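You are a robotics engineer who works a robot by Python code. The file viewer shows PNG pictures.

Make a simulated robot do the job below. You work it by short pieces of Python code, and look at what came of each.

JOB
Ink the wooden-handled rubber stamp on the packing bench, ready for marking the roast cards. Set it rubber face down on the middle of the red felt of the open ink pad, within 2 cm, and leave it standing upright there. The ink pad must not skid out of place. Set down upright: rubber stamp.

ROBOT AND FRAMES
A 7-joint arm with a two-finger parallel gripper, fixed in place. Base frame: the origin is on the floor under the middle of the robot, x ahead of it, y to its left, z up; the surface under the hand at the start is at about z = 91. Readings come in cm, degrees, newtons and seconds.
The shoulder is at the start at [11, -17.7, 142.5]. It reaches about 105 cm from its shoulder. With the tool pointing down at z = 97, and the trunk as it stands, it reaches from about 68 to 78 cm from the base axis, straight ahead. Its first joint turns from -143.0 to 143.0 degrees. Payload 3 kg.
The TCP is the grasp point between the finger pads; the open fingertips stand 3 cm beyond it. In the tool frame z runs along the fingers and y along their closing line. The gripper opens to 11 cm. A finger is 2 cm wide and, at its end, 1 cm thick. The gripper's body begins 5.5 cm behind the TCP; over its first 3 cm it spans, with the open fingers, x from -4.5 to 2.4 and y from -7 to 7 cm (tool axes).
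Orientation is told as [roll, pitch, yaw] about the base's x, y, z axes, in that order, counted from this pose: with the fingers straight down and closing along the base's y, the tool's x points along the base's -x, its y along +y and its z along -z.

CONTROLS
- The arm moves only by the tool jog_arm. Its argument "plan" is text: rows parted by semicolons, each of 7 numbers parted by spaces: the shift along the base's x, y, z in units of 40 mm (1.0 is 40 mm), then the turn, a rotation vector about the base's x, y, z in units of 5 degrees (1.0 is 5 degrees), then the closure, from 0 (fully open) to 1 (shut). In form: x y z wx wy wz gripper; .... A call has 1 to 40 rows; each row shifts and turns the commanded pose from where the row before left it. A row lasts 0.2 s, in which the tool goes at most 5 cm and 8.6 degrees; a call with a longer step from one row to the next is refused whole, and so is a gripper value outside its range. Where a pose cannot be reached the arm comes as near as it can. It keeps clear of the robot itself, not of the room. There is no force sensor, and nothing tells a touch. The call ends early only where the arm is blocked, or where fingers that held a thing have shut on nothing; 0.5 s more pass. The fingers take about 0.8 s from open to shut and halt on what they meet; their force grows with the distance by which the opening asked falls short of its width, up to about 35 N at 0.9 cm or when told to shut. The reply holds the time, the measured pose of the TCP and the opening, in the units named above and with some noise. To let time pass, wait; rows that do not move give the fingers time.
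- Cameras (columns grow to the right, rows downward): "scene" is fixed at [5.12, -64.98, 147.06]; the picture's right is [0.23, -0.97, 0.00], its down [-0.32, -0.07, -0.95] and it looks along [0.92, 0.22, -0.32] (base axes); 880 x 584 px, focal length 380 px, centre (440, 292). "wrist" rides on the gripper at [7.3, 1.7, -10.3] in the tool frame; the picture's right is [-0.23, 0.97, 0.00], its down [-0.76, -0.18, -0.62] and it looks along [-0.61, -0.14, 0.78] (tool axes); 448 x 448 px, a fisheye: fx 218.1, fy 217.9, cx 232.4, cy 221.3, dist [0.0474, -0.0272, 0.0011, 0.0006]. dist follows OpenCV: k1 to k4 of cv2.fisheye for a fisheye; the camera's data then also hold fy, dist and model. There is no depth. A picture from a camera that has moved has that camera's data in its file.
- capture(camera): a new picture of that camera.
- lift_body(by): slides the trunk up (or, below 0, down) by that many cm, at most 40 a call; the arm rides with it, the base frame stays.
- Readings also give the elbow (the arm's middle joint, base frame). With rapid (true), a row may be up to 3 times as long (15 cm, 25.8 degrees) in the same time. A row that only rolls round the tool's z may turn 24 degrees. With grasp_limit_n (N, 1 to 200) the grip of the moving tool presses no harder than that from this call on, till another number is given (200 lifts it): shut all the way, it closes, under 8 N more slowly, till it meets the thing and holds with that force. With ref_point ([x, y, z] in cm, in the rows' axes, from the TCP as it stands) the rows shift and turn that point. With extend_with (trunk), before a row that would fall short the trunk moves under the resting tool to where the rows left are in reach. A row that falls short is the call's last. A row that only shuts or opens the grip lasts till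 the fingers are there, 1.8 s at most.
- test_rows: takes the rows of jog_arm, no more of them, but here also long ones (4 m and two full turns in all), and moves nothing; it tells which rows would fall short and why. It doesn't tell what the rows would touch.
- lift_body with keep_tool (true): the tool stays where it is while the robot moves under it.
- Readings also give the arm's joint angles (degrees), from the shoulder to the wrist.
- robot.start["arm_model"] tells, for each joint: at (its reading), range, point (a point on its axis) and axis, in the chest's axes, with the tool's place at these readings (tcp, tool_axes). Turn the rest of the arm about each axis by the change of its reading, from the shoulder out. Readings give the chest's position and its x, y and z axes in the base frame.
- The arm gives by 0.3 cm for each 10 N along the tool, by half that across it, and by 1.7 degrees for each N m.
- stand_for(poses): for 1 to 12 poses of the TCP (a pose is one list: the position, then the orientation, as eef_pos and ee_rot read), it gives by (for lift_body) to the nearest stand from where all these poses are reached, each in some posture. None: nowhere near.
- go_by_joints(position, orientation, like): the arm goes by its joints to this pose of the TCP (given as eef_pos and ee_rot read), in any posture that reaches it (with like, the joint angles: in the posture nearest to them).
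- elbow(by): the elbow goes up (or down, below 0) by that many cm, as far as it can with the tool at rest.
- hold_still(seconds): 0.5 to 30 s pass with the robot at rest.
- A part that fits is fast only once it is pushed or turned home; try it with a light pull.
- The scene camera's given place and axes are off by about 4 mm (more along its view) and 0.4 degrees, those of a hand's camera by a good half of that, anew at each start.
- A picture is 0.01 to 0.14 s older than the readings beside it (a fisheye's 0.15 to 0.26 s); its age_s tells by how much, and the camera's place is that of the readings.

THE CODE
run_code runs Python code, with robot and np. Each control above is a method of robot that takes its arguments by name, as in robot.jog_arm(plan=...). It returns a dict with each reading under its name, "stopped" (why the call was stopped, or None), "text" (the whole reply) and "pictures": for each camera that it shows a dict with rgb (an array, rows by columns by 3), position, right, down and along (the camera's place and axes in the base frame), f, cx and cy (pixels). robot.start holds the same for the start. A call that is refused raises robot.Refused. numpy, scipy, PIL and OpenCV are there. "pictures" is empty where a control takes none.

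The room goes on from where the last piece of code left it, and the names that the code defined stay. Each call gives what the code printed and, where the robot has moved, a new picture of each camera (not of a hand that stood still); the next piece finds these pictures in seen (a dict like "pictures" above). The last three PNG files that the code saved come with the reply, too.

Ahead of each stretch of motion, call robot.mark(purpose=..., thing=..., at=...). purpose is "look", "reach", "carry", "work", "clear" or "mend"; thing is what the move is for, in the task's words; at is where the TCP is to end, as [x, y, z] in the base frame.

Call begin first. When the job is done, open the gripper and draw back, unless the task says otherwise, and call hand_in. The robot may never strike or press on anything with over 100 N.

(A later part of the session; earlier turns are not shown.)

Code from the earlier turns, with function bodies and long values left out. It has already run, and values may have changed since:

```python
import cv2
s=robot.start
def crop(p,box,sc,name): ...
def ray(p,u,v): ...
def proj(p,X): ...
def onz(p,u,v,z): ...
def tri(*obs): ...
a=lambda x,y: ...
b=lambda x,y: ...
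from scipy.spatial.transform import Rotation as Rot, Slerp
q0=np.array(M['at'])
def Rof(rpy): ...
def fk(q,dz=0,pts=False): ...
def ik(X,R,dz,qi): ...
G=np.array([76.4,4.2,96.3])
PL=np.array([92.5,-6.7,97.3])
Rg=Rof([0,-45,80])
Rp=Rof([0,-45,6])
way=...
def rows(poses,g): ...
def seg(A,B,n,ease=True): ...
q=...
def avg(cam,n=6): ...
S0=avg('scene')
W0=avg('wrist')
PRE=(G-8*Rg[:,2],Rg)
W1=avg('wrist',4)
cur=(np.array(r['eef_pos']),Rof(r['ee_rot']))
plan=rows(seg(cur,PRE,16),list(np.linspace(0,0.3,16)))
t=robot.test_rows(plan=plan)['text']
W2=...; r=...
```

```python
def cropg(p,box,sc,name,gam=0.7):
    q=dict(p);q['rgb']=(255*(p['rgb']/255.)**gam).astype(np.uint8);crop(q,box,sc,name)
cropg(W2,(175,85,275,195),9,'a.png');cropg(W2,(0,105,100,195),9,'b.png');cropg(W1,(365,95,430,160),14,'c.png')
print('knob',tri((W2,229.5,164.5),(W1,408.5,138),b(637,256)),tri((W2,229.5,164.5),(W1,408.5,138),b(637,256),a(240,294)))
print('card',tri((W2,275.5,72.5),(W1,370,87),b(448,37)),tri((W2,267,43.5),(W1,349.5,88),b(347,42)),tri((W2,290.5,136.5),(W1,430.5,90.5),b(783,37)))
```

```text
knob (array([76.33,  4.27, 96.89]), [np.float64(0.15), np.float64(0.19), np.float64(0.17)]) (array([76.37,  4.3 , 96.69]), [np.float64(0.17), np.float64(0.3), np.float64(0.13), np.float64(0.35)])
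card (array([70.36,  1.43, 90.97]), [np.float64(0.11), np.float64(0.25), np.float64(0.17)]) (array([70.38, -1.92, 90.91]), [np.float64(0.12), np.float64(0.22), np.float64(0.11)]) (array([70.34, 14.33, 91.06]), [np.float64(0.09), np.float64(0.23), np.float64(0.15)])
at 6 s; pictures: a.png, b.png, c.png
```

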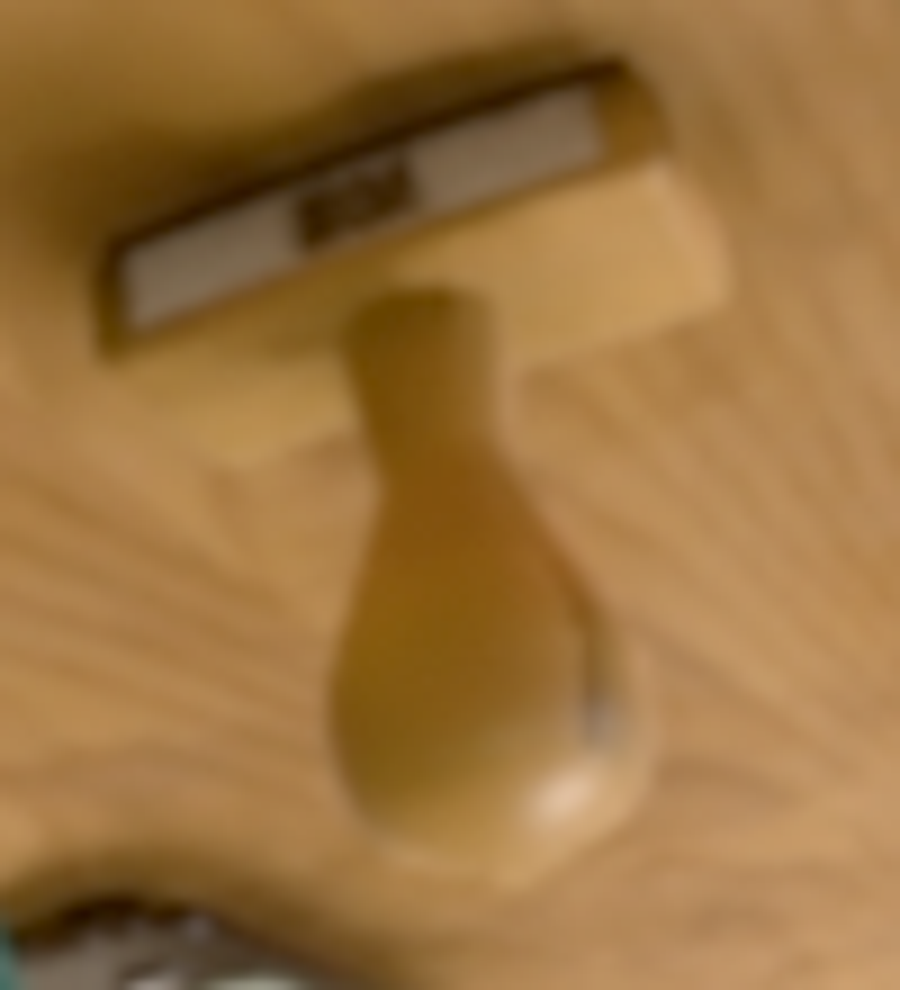

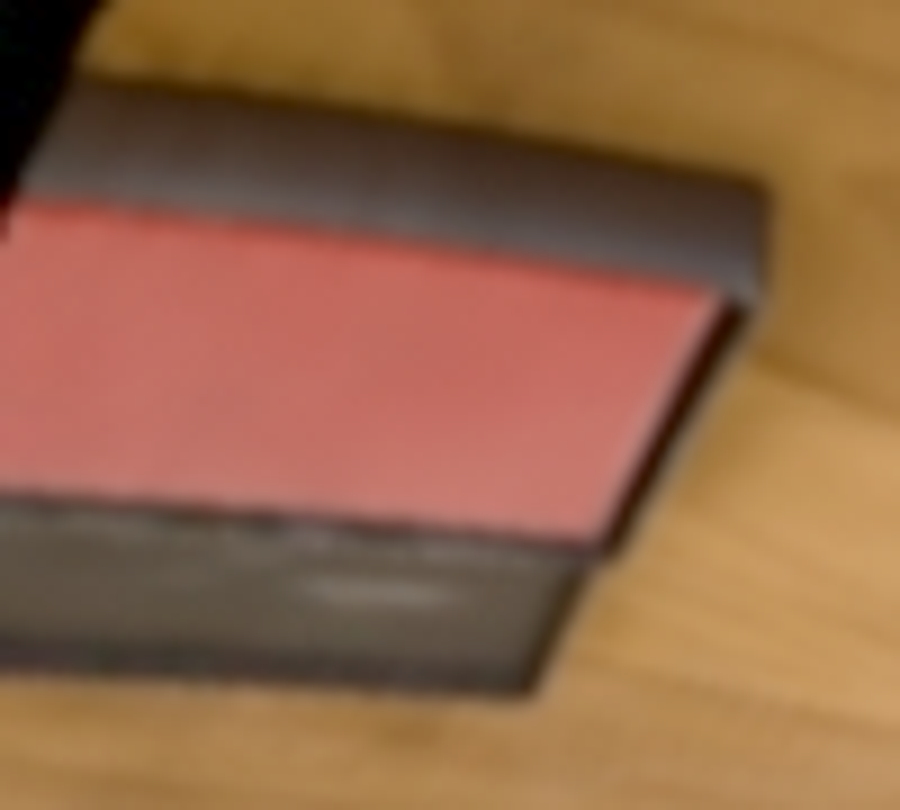

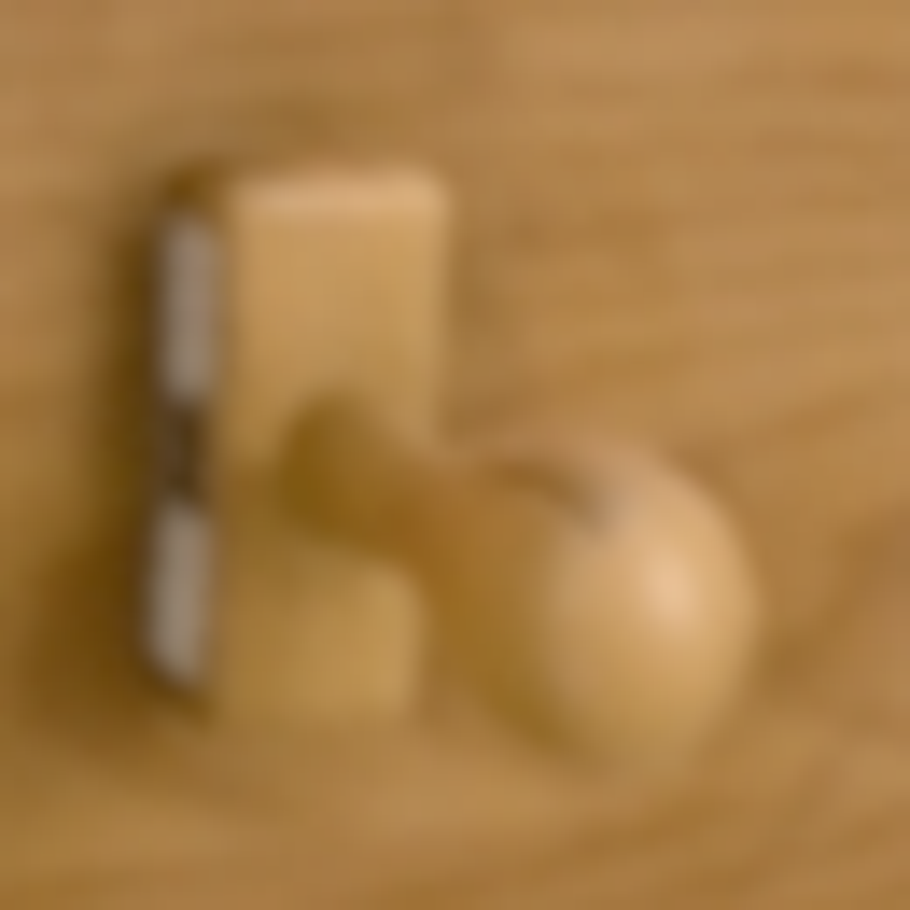

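```python
a2=lambda x,y:(W2,175+x/9,85+y/9);b2=lambda x,y:(W2,x/9,105+y/9);c1=lambda x,y:(W1,365+x/14,95+y/14);c0=lambda x,y:(W0,335+x/16,88+y/16)
sp=lambda x,y:(S0,285+x/16,340+y/16)
print('knob',tri(a2(492,715),c1(610,600),c0(592,483)))
cs=[tri(a2(668,155),c1(228,175),c0(243,132)),tri(a2(730,300),c1(448,172),c0(462,130)),tri(a2(230,466),c1(415,715),c0(478,625)),tri(a2(103,355),c1(212,720),c0(262,635))]
for c in cs: print(c)
C=np.array([c[0] for c in cs]);d=C[3]+C[2]-C[0]-C[1];print(C.mean(0),np.degrees(np.arctan2(d[1],d[0])))
print('bottom',onz(*a2(620,62),91),onz(*a2(110,243),91))
print('felt near left',tri(b2(724,290),sp(135,452)),'far left',tri(b2(598,541),sp(218,288)))
print('felt near right',tri((W1,292.5,221.5),b(100,707),sp(703,425)))
print('pad bottom corner',onz(*b2(768,182),91),onz(*sp(112,530),91),onz(*sp(735,500),91))
for z in (92,92.2,92.4,92.6):
    print(z,onz(*b2(762,305),z).round(2),onz(*b2(724,290),z).round(2),onz(*b2(598,541),z).round(2),onz(*b(100,707),z).round(2),onz(*b(171,833),z).round(2))
```

```text
knob (array([76.4 ,  4.47, 96.78]), [np.float64(0.12), np.float64(0.13), np.float64(0.11)])
(array([73.2 ,  2.64, 92.28]), [np.float64(0.06), np.float64(0.12), np.float64(0.1)])
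(array([73.27,  5.66, 92.21]), [np.float64(0.09), np.float64(0.18), np.float64(0.13)])
(array([79.47,  5.77, 92.18]), [np.float64(0.08), np.float64(0.13), np.float64(0.12)])
(array([79.33,  2.7 , 92.25]), [np.float64(0.16), np.float64(0.18), np.float64(0.13)])
[76.3175  4.1925 92.23  ] 0.7899160902833072
bottom [73.47225425  2.54917255 91.        ] [79.13601797  2.4091744  91.        ]
felt near left (array([88.67, -2.6 , 91.52]), [np.float64(0.17), np.float64(0.17)]) far left (array([91.07, -2.81, 93.61]), [np.float64(0.22), np.float64(0.22)])
felt near right (array([ 91.18, -12.35,  91.78]), [np.float64(0.16), np.float64(0.2), np.float64(0.05)])
pad bottom corner [87.56473649 -2.99150131 91.        ] [86.70394648 -3.27022832 91.        ] [ 90.11050343 -13.41769575  91.        ]
92 [88.28 -2.43 92.  ] [88.28 -2.96 92.  ] [94.56 -0.85 92.  ] [ 91.15 -12.55  92.  ] [ 97.21 -10.4   92.  ]
92.2 [88.   -2.61 92.2 ] [88.   -3.13 92.2 ] [94.18 -1.06 92.2 ] [ 91.02 -12.57  92.2 ] [ 97.05 -10.44  92.2 ]
92.4 [87.72 -2.79 92.4 ] [87.72 -3.3  92.4 ] [93.8  -1.26 92.4 ] [ 90.9 -12.6  92.4] [ 96.89 -10.47  92.4 ]
92.6 [87.44 -2.97 92.6 ] [87.44 -3.47 92.6 ] [93.41 -1.47 92.6 ] [ 90.77 -12.62  92.6 ] [ 96.73 -10.51  92.6 ]
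at 6 s; pictures: none, as the robot has not moved
```

```python
G=np.array([76.35,4.35,96.65])
pose=lambda r:(np.array(r['eef_pos']),Rof(r['ee_rot']))
robot.mark(purpose='reach',thing='wooden-handled rubber stamp',at=[float(v) for v in G])
r=robot.jog_arm(plan=rows(seg(pose(r),(G,Rg),7),0.3));print(r['text'])
W3=avg('wrist',4);cropg(W3,(140,80,360,280),4,'a.png')
print(proj(W3,r['eef_pos']),proj(W3,[76.35,4.35,96.75]))
```

```text
t: 8.0
eef_pos: [76.57, 4.42, 96.69]
ee_rot: [-0.4, -45.0, 80.3]
finger_gap: 7.7
joint angles: [38.4, 25.3, -28.3, 5.8, 28.0, -28.0, -62.7]
elbow: [52.98, -19.88, 111.38]
joints allow a turn about the tool's z of: [260.0, -110.0]
trunk travel left (down, up): [-63.2, 25.8]
chest position: [0.33, -0.12, 124.07]
chest axes: [[1.0, 0.0, -0.0022], [0.0, 1.0, 0.0014], [0.0022, -0.0014, 1.0]]
[231.6364262  209.19619899] [234.94949998 209.28133529]
at 8 s; pictures: scene, wrist, a.png
```

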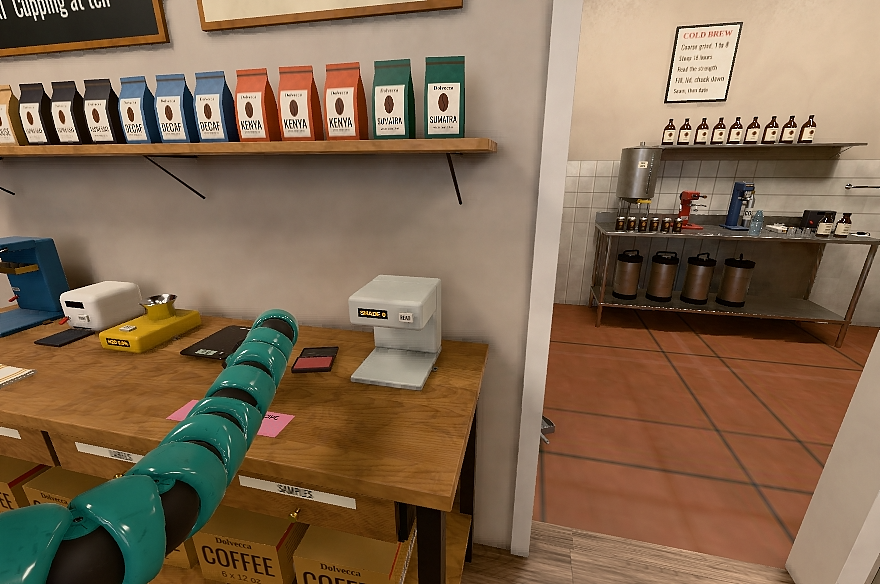

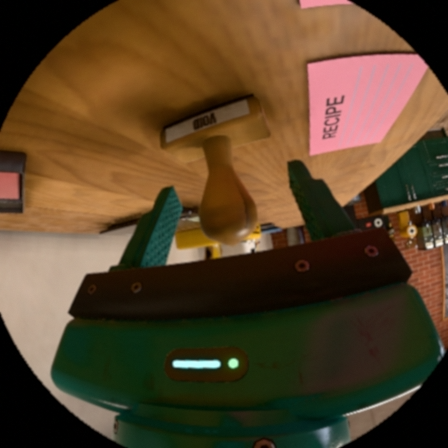

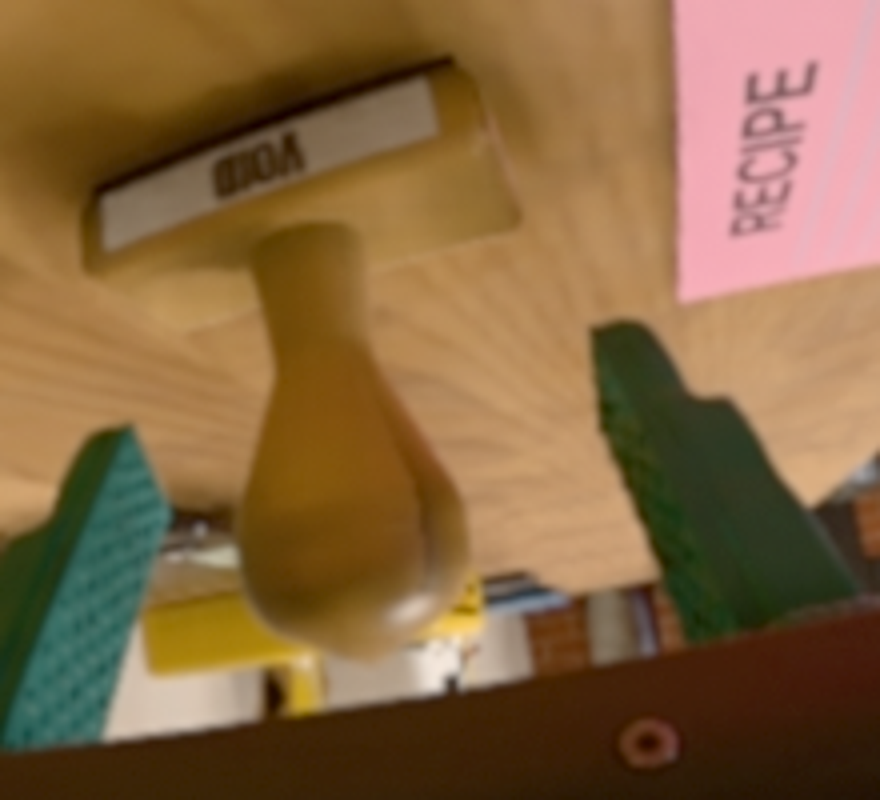

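```python
r=robot.jog_arm(plan='0 0 0 0 0 0 1',grasp_limit_n=20);print(r['text'])
rg=r
W4=avg('wrist',4);cropg(W4,(140,80,360,280),4,'a.png')
```

```text
t: 11.1
eef_pos: [76.43, 4.41, 96.71]
ee_rot: [0.0, -44.7, 80.0]
finger_gap: 2.98
joint angles: [38.2, 25.3, -28.2, 5.8, 28.1, -28.1, -62.4]
elbow: [53.05, -19.93, 111.65]
joints allow a turn about the tool's z of: [260.0, -110.0]
trunk travel left (down, up): [-63.2, 25.8]
chest position: [0.31, -0.1, 124.08]
chest axes: [[1.0, 0.0, -0.0021], [0.0, 1.0, 0.0013], [0.0021, -0.0013, 1.0]]
at 11 s; pictures: scene, wrist, a.png
```

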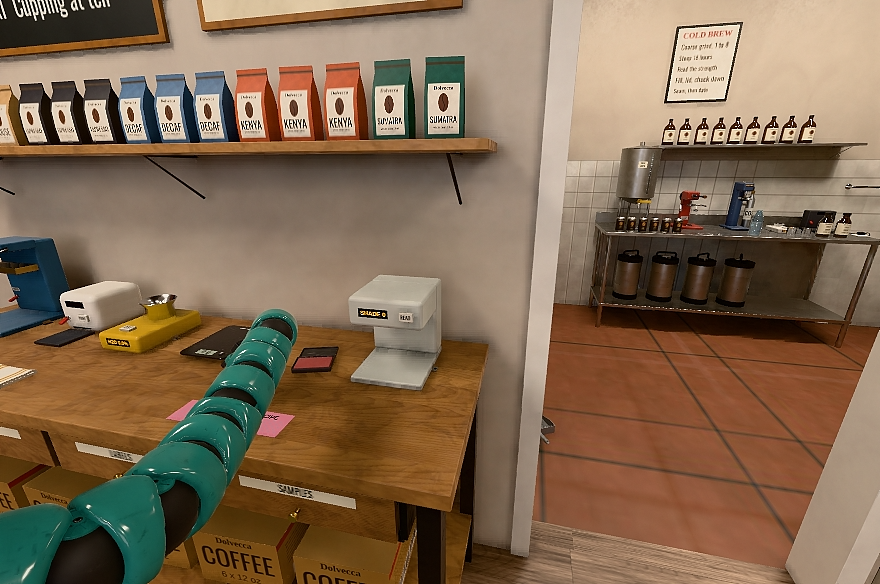

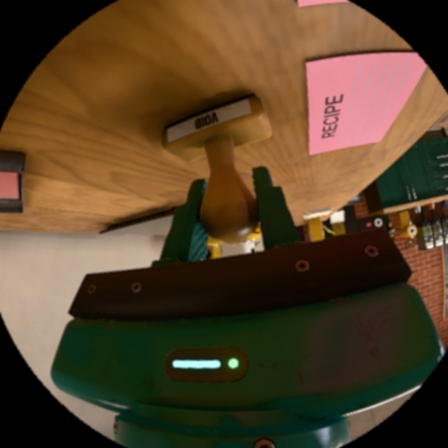

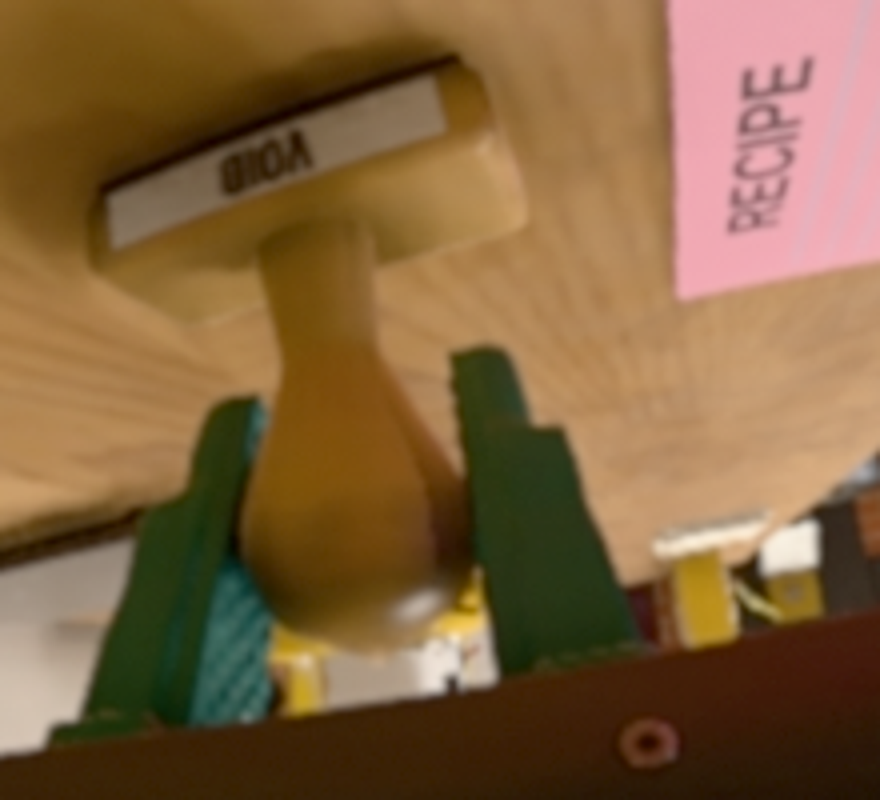

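```python
A=pose(r);F=np.array([92.6,-6.7]);H=np.array([92.65,-6.7,100.7])
def arc(A,H,dyaw,n,up0,up1):
    P=[A[0],A[0]+[0,0,up0],H+[0,0,up1],H];out=[]
    for u in np.linspace(0,1,n+1):
        t=0.7*u+0.3*(1-np.cos(np.pi*u))/2
        X=(1-t)**3*P[0]+3*(1-t)**2*t*P[1]+3*(1-t)*t*t*P[2]+t**3*P[3]
        k=3*t*t-2*t**3
        out.append((X,Rot.from_euler('z',dyaw*k,degrees=True).as_matrix()@A[1]))
    return out
path=[A,(A[0]+[0,0,.5],A[1])]+arc((A[0]+[0,0,1.3],A[1]),H,-73,19,6.5,3)
plan=rows(path,1)
t=robot.test_rows(plan=plan+'; 0 0 -0.8 0 0 0 1')['text'];print(t)
if t.startswith('every'):
    robot.mark(purpose='carry',thing='rubber stamp to the middle of the red felt of the ink pad',at=[92.65,-6.7,98.0])
    r=robot.jog_arm(plan=plan);print(r['text'])
    W5=avg('wrist',4);cropg(W5,(120,60,340,260),4,'a.png');S5=avg('scene',4);crop(S5,(270,305,360,385),10,'b.png')
```

```text
every row is in reach
t: 16.5
eef_pos: [92.71, -6.8, 100.68]
ee_rot: [0.0, -45.0, 7.3]
finger_gap: 2.98
joint angles: [28.0, 30.9, -24.5, 1.3, -10.3, -17.7, 17.2]
elbow: [55.41, -16.26, 117.28]
joints allow a turn about the tool's z of: [170.0, -190.0]
trunk travel left (down, up): [-63.2, 25.8]
chest position: [0.22, -0.23, 123.77]
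chest axes: [[1.0, -0.0002, -0.0025], [0.0002, 1.0, 0.0014], [0.0025, -0.0014, 1.0]]
at 17 s; pictures: scene, wrist, a.png, b.png
```

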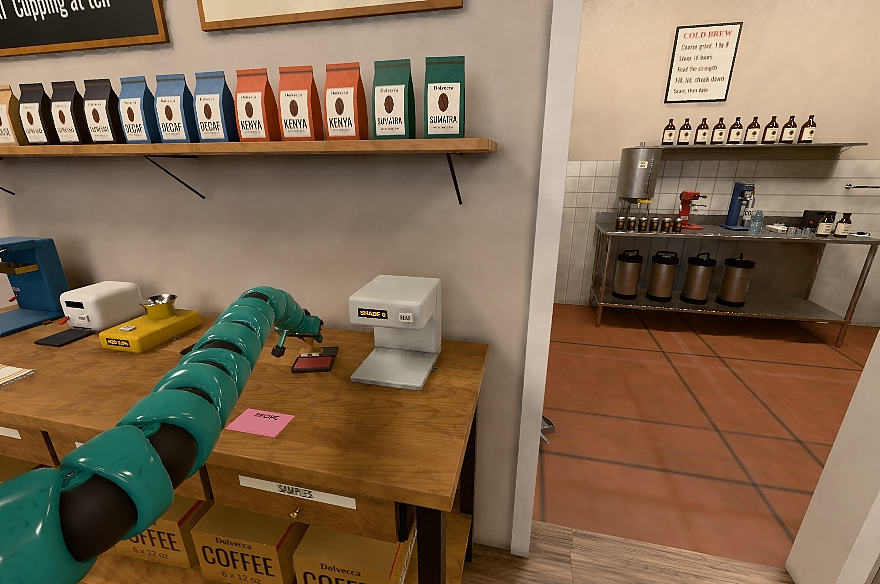

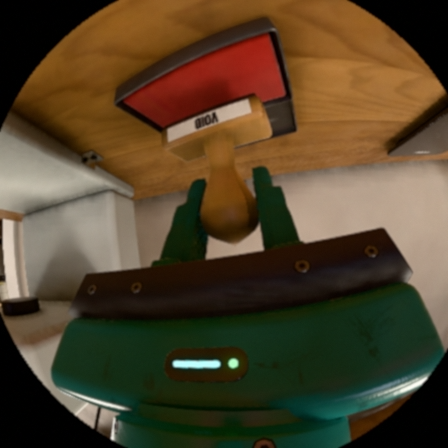

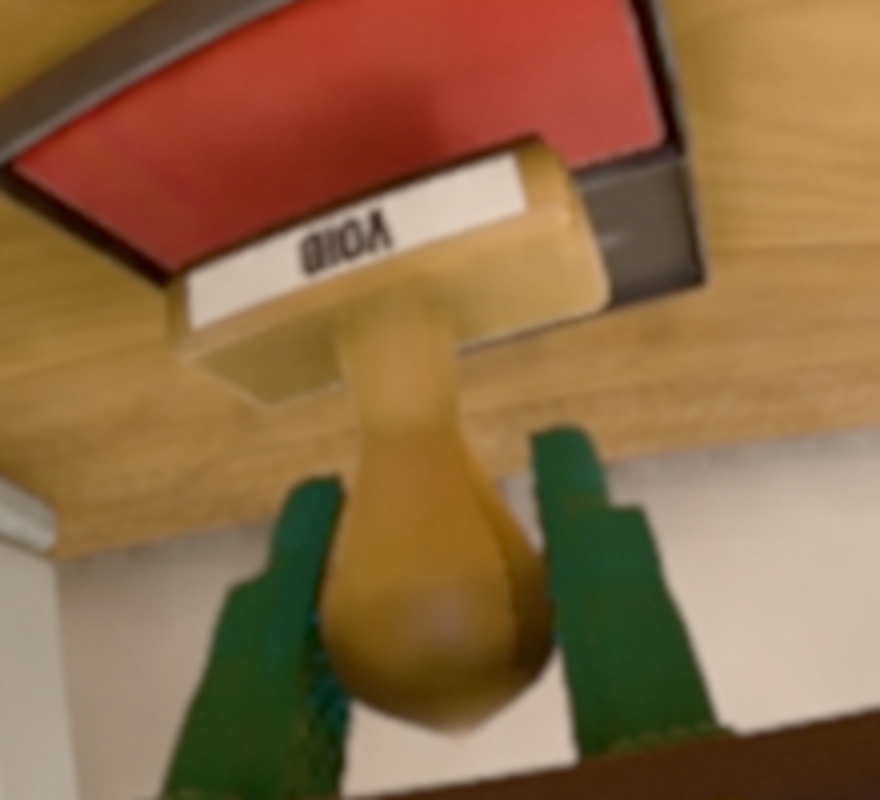

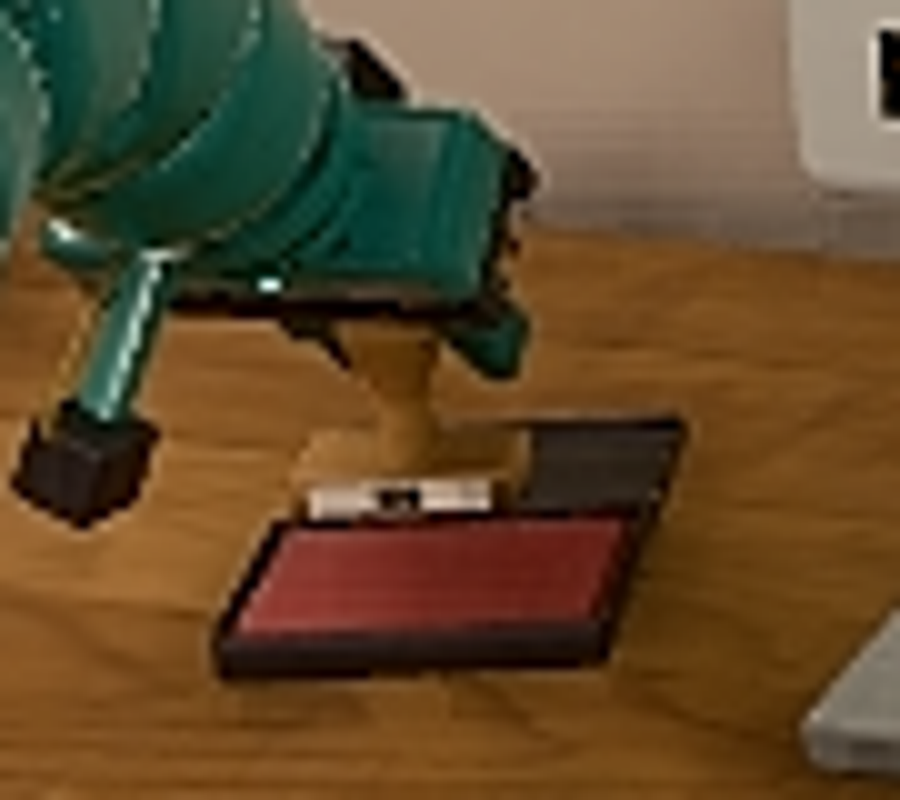

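```python
cropg(W5,(105,5,305,145),5,'a.png')
```

```text
at 17 s; pictures: a.png
```

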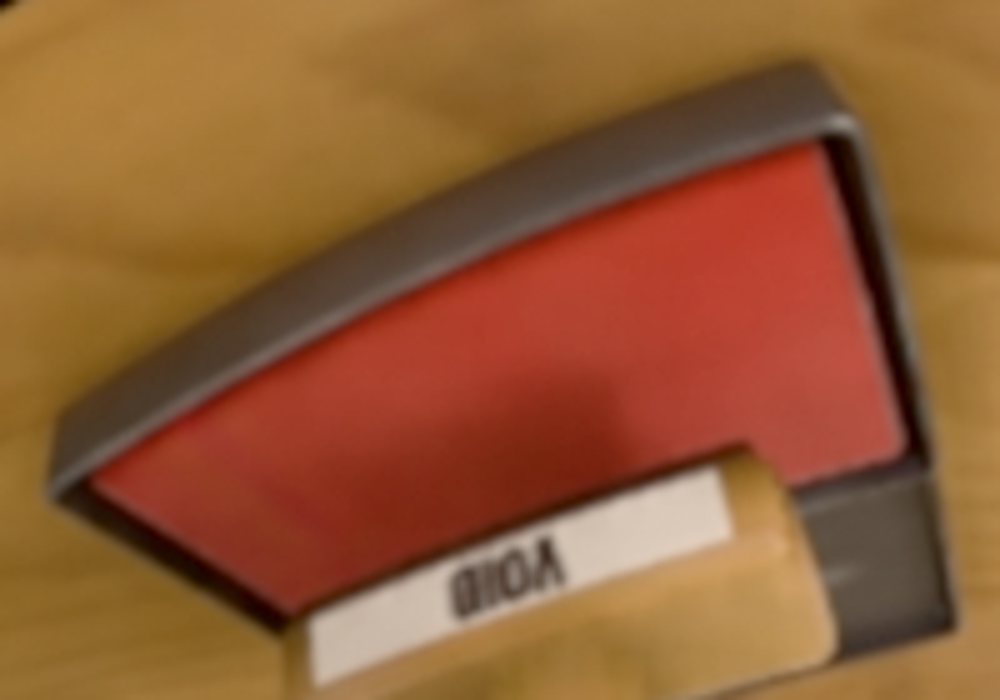

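```python
a5=lambda x,y:(W5,105+x/5,5+y/5);a3=lambda x,y:(W3,140+x/4,80+y/4);a4=lambda x,y:(W4,140+x/4,80+y/4)
print('near left',tri(a5(820,143),b2(724,290),(W4,20,173)))
print('far left',tri(a5(908,453),b2(598,541),(W4,18.5,199.5)))
print('near right',tri(a5(88,484),(W1,292.5,221.5),b(100,707)))
print('rim near left',tri(a5(855,122),b2(762,305)),'rim near right',tri(a5(46,497),b(80,690),(W1,288.5,219)))
print('bottom near left',tri(a5(812,56),b2(768,182),(W4,26,152.5)))
print('card',tri(a4(678,301),(W2,290.5,136.5),(W1,430.5,90.5)),tri((W4,306,62),(W2,275.5,72.5),(W1,370,87)))
print('rubber',tri(a3(452,57),a2(620,62)),tri(a3(95,187),a2(110,243)))
for z in (91.6,91.8,92,92.2):
    c=np.array([onz(*a5(*q),z) for q in [(88,484),(820,143),(908,453)]])
    print(z,c.round(2).tolist(),((c[0]+c[2])/2).round(2),np.linalg.norm(c[0]-c[1]).round(2),np.linalg.norm(c[1]-c[2]).round(2),'rim',onz(*a5(855,122),z).round(2),onz(*a5(46,497),z).round(2))
for z in (90.6,90.8,91): print(z,onz(*a5(812,56),z).round(2),onz(*a5(58,415),z).round(2), 'rubber',onz(*a4(458,57),z).round(2),onz(*a4(101,186),z).round(2))
```

```text
near left (array([87.73, -3.24, 92.47]), [np.float64(0.03), np.float64(0.09), np.float64(0.08)])
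far left (array([93.52, -1.38, 92.54]), [np.float64(0.11), np.float64(0.03), np.float64(0.08)])
near right (array([ 90.64, -12.48,  92.62]), [np.float64(0.09), np.float64(0.24), np.float64(0.18)])
rim near left (array([87.37, -2.95, 92.62]), [np.float64(0.06), np.float64(0.06)]) rim near right (array([ 90.04, -13.05,  92.69]), [np.float64(0.45), np.float64(0.22), np.float64(0.32)])
bottom near left (array([87.36, -3.06, 91.16]), [np.float64(0.08), np.float64(0.06), np.float64(0.03)])
card (array([70.35, 14.97, 90.74]), [np.float64(0.03), np.float64(0.09), np.float64(0.07)]) (array([70.3 ,  1.94, 90.37]), [np.float64(0.17), np.float64(0.03), np.float64(0.19)])
rubber (array([74.13,  7.22, 87.18]), [np.float64(0.04), np.float64(0.04)]) (array([78.37,  0.85, 92.28]), [np.float64(0.02), np.float64(0.02)])
91.6 [[91.81, -13.12, 91.6], [88.34, -2.92, 91.6], [94.72, -0.78, 91.6]] [93.27 -6.95 91.6 ] 10.77 6.73 rim [88.03 -2.54 91.6 ] [ 91.78 -13.8   91.6 ]
91.8 [[91.61, -13.0, 91.8], [88.2, -2.99, 91.8], [94.46, -0.89, 91.8]] [93.04 -6.94 91.8 ] 10.58 6.61 rim [87.9  -2.61 91.8 ] [ 91.57 -13.68  91.8 ]
92 [[91.4, -12.88, 92.0], [88.06, -3.05, 92.0], [94.21, -0.99, 92.0]] [92.81 -6.94 92.  ] 10.39 6.49 rim [87.76 -2.69 92.  ] [ 91.37 -13.55  92.  ]
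92.2 [[91.2, -12.77, 92.2], [87.91, -3.12, 92.2], [93.95, -1.09, 92.2]] [92.57 -6.93 92.2 ] 10.19 6.37 rim [87.62 -2.76 92.2 ] [ 91.17 -13.42  92.2 ]
90.6 [87.66 -2.81 90.6 ] [ 91.18 -13.39  90.6 ] rubber [73.47  3.07 90.6 ] [79.5   2.96 90.6 ]
90.8 [87.54 -2.87 90.8 ] [ 91.   -13.27  90.8 ] rubber [73.45  2.82 90.8 ] [79.34  2.71 90.8 ]
91 [87.42 -2.93 91.  ] [ 90.82 -13.16  91.  ] rubber [73.43  2.57 91.  ] [79.17  2.46 91.  ]
at 17 s; pictures: none, as the robot has not moved
```

```python
A=pose(r);T=np.array([92.63,-6.88,98.0])
robot.mark(purpose='carry',thing='rubber stamp to the middle of the red felt of the ink pad',at=[float(v) for v in T])
path=[(A[0]+(T-A[0])*k,A[1]) for k in (0,.18,.42,.63,.78,.88,.95,1)]
r=robot.jog_arm(plan=rows(path,1));print(r['text'])
W6=avg('wrist',4);cropg(W6,(100,40,320,240),4,'a.png');S6=avg('scene',4);crop(S6,(270,305,360,385),10,'b.png')
```

```text
t: 18.1
eef_pos: [92.52, -6.86, 98.09]
ee_rot: [0.1, -45.0, 7.2]
finger_gap: 2.98
joint angles: [28.3, 30.3, -24.6, 0.7, -12.0, -16.6, 18.1]
elbow: [55.45, -16.17, 115.62]
joints allow a turn about the tool's z of: [170.0, -190.0]
trunk travel left (down, up): [-63.2, 25.8]
chest position: [0.17, -0.22, 123.78]
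chest axes: [[1.0, 0.0, -0.0021], [0.0, 1.0, 0.0013], [0.0021, -0.0013, 1.0]]
at 18 s; pictures: scene, wrist, a.png, b.png
```

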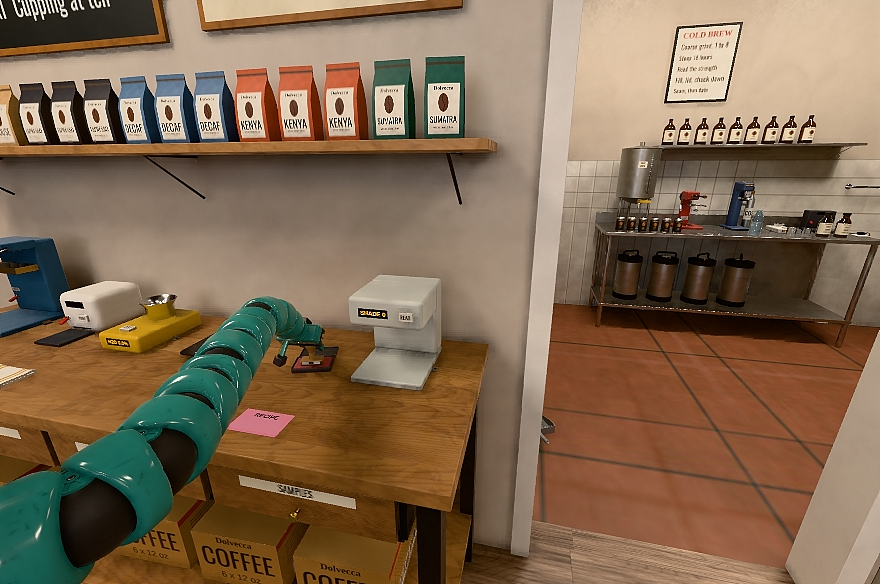

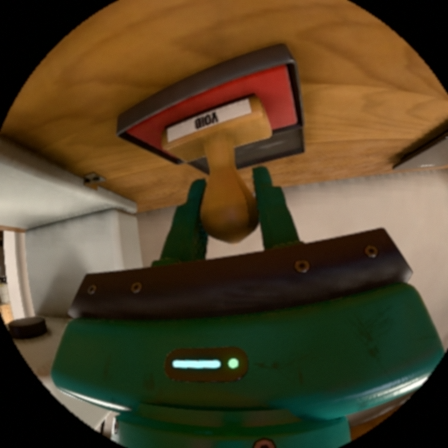

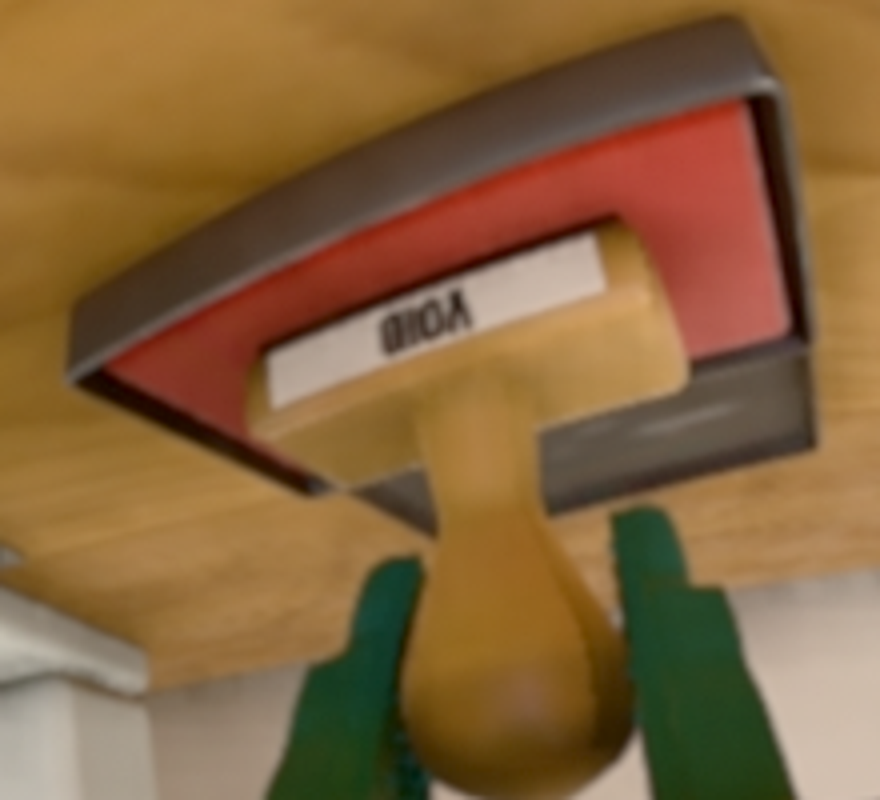

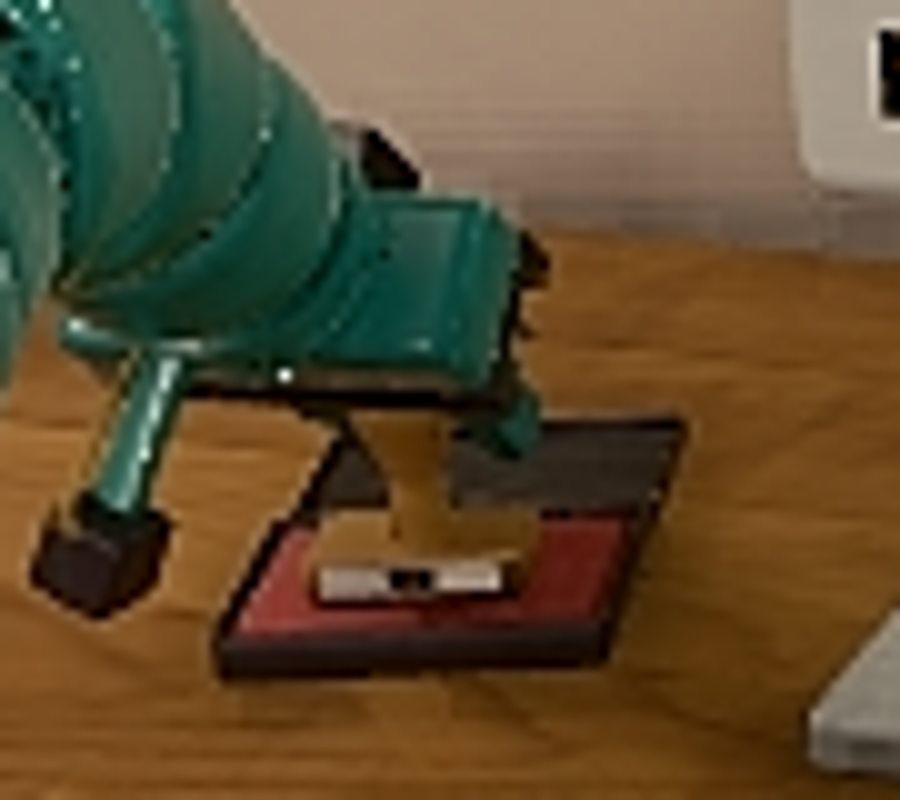

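```python
a6=lambda x,y:(W6,100+x/4,40+y/4)
print('near left',tri(a5(820,143),a6(745,101)),tri(a6(745,101),b2(724,290),(W4,20,173)))
print('far left',tri(a5(908,453),a6(790,335)),tri(a6(790,335),b2(598,541),(W4,18.5,199.5)))
print('near right',tri(a5(88,484),a6(106,368)),tri(a6(106,368),(W1,292.5,221.5),b(100,707)))
print('rim',tri(a5(855,122),a6(775,85)),tri(a5(46,497),a6(67,381)))
X=onz(*a6(736,14),91);print(X,[onz(*a6(775,85),z).round(2) for z in (92.4,92.6,92.8)])
# shift of the stamp in the hand
g=lambda p:cv2.cvtColor(p['rgb'],cv2.COLOR_RGB2GRAY).astype(np.float32)
for P in (W5,W6):
    m=cv2.matchTemplate(cv2.resize(g(P)[105:135,185:228],None,fx=8,fy=8,interpolation=cv2.INTER_CUBIC),cv2.resize(g(W5)[113:129,194:220],None,fx=8,fy=8,interpolation=cv2.INTER_CUBIC),cv2.TM_CCOEFF_NORMED);print(cv2.minMaxLoc(m)[1::2])
```

```text
near left (array([87.42, -3.29, 92.86]), [np.float64(0.05), np.float64(0.05)]) (array([87.8 , -3.16, 92.43]), [np.float64(0.11), np.float64(0.13), np.float64(0.07)])
far left (array([93.32, -1.31, 92.68]), [np.float64(0.04), np.float64(0.04)]) (array([93.49, -1.37, 92.56]), [np.float64(0.16), np.float64(0.06), np.float64(0.11)])
near right (array([ 91.19, -12.63,  92.23]), [np.float64(0.12), np.float64(0.12)]) (array([ 90.86, -12.42,  92.34]), [np.float64(0.13), np.float64(0.22), np.float64(0.19)])
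rim (array([87.13, -2.98, 92.89]), [np.float64(0.03), np.float64(0.03)]) (array([ 91.02, -13.22,  92.37]), [np.float64(0.09), np.float64(0.09)])
[87.53341714 -2.77977126 91.        ] [array([87.57, -2.7 , 92.4 ]), array([87.38, -2.8 , 92.6 ]), array([87.19, -2.9 , 92.8 ])]
(0.9991238713264465, (72, 64))
(0.9877663850784302, (72, 64))
at 18 s; pictures: none, as the robot has not moved
```

```python
A=pose(r)
for ret in ([-9,-1.1,12],[-7,-.9,12],[-5,-.6,11],[-4,-.5,10]):
    B=(A[0]+ret,A[1]);path=[A,A]+seg(A,B,9)
    plan=rows(path,[0.62,0.3]+[0.15]+[0]*8)
    t=robot.test_rows(plan=plan)['text'];print(ret,t)
    if t.startswith('every'): break
if t.startswith('every'):
    robot.mark(purpose='clear',thing='rubber stamp standing on the ink pad',at=[float(v) for v in B[0]])
    r=robot.jog_arm(plan=plan);print(r['text'])
    W7=avg('wrist',4);cropg(W7,(130,40,330,220),4,'a.png');S7=avg('scene',4);crop(S7,(270,305,360,385),10,'b.png')
```

```text
[-9, -1.1, 12] every row is in reach
t: 22.3
eef_pos: [83.59, -7.78, 110.04]
ee_rot: [-0.1, -44.9, 7.3]
finger_gap: 11.0
joint angles: [33.2, 22.2, -34.9, 15.4, -34.8, -31.0, 0.9]
elbow: [49.1, -12.55, 114.4]
joints allow a turn about the tool's z of: [170.0, -170.0]
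trunk travel left (down, up): [-63.2, 25.8]
chest position: [0.35, -0.19, 124.05]
chest axes: [[1.0, 0.0001, -0.0022], [-0.0001, 1.0, 0.0013], [0.0022, -0.0013, 1.0]]
at 22 s; pictures: scene, wrist, a.png, b.png
```

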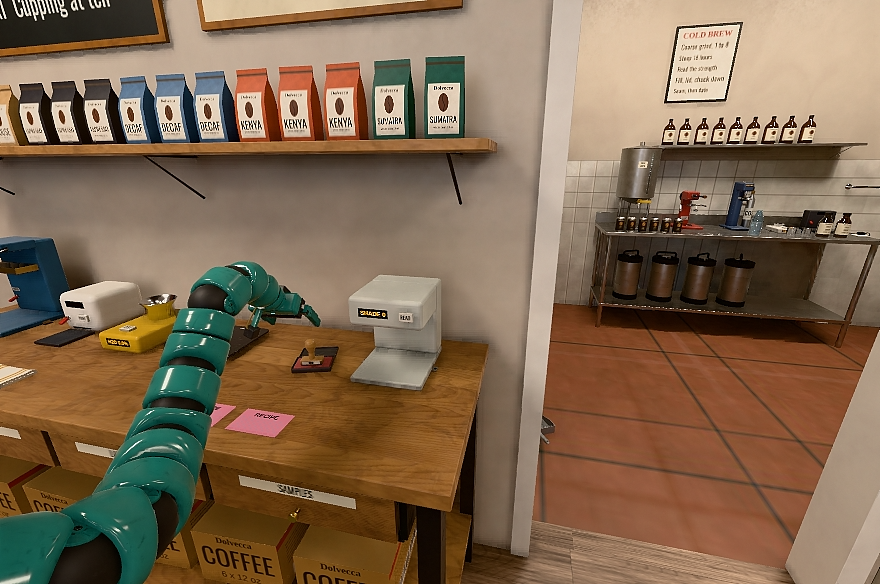

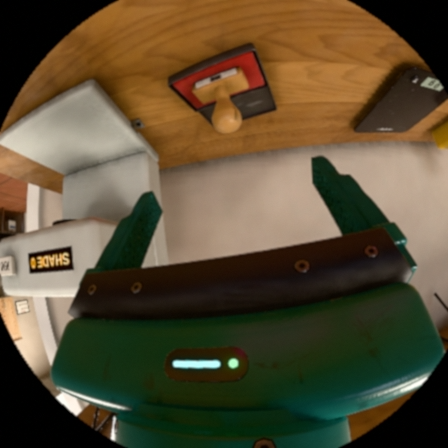

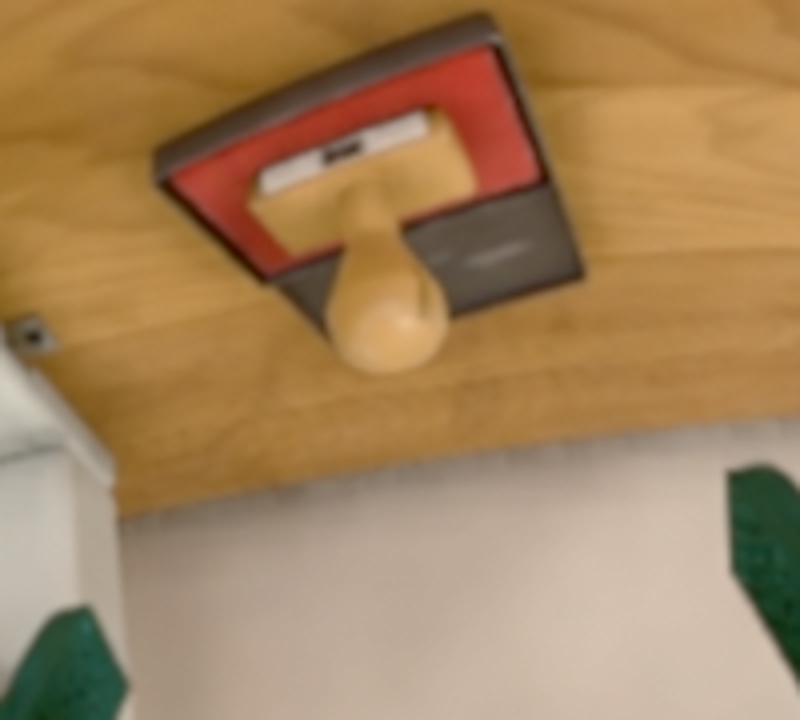

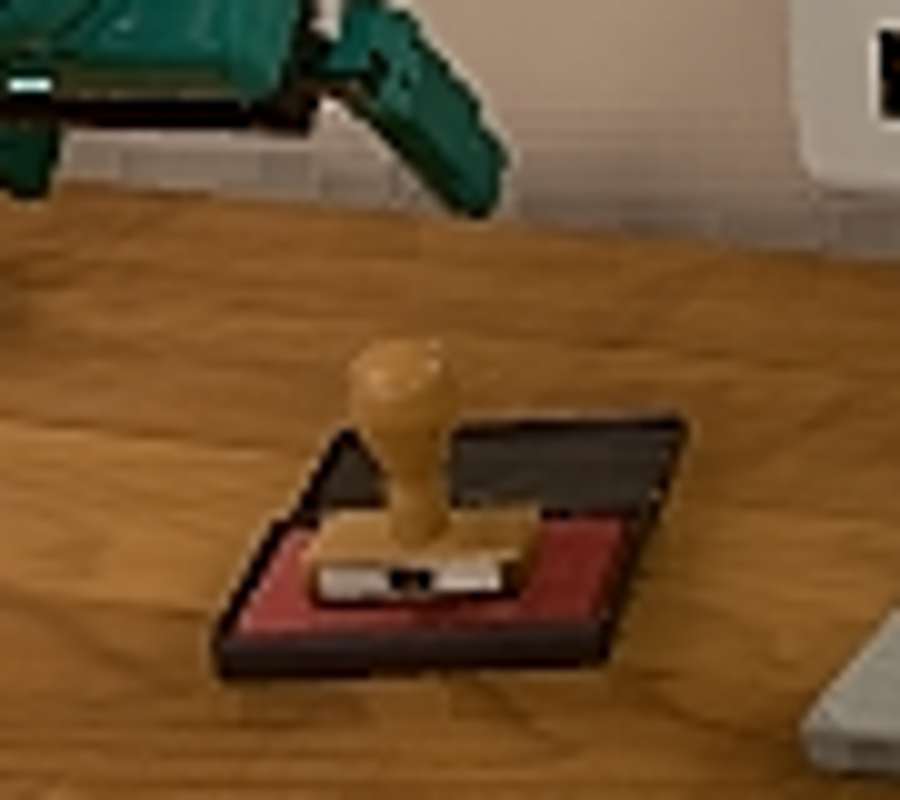

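```python
a7=lambda x,y:(W7,130+x/4,40+y/4)
f=np.mean([onz(*a7(*q),92.45) for q in [(168,180),(492,45),(541,181),(271,277)]],0)
k=np.mean([onz(*a7(*q),93.8) for q in [(248,207),(447,127),(477,192),(294,258)]],0)
print(f,k,np.linalg.norm((f-k)[:2]))
m=cv2.matchTemplate(g(S7)[364:380,284:340],g(S0)[368:376,288:336],cv2.TM_CCOEFF_NORMED);print(cv2.minMaxLoc(m)[1::2],'(4,4) = unmoved')
```

```text
[92.01812544 -6.74316124 92.45      ] [91.63298124 -6.89353761 93.8       ] 0.41345992504712126
(0.990849494934082, (4, 4)) (4,4) = unmoved
at 22 s; pictures: none, as the robot has not moved
```

Request:
hand_in()

```text
Handed in.
```

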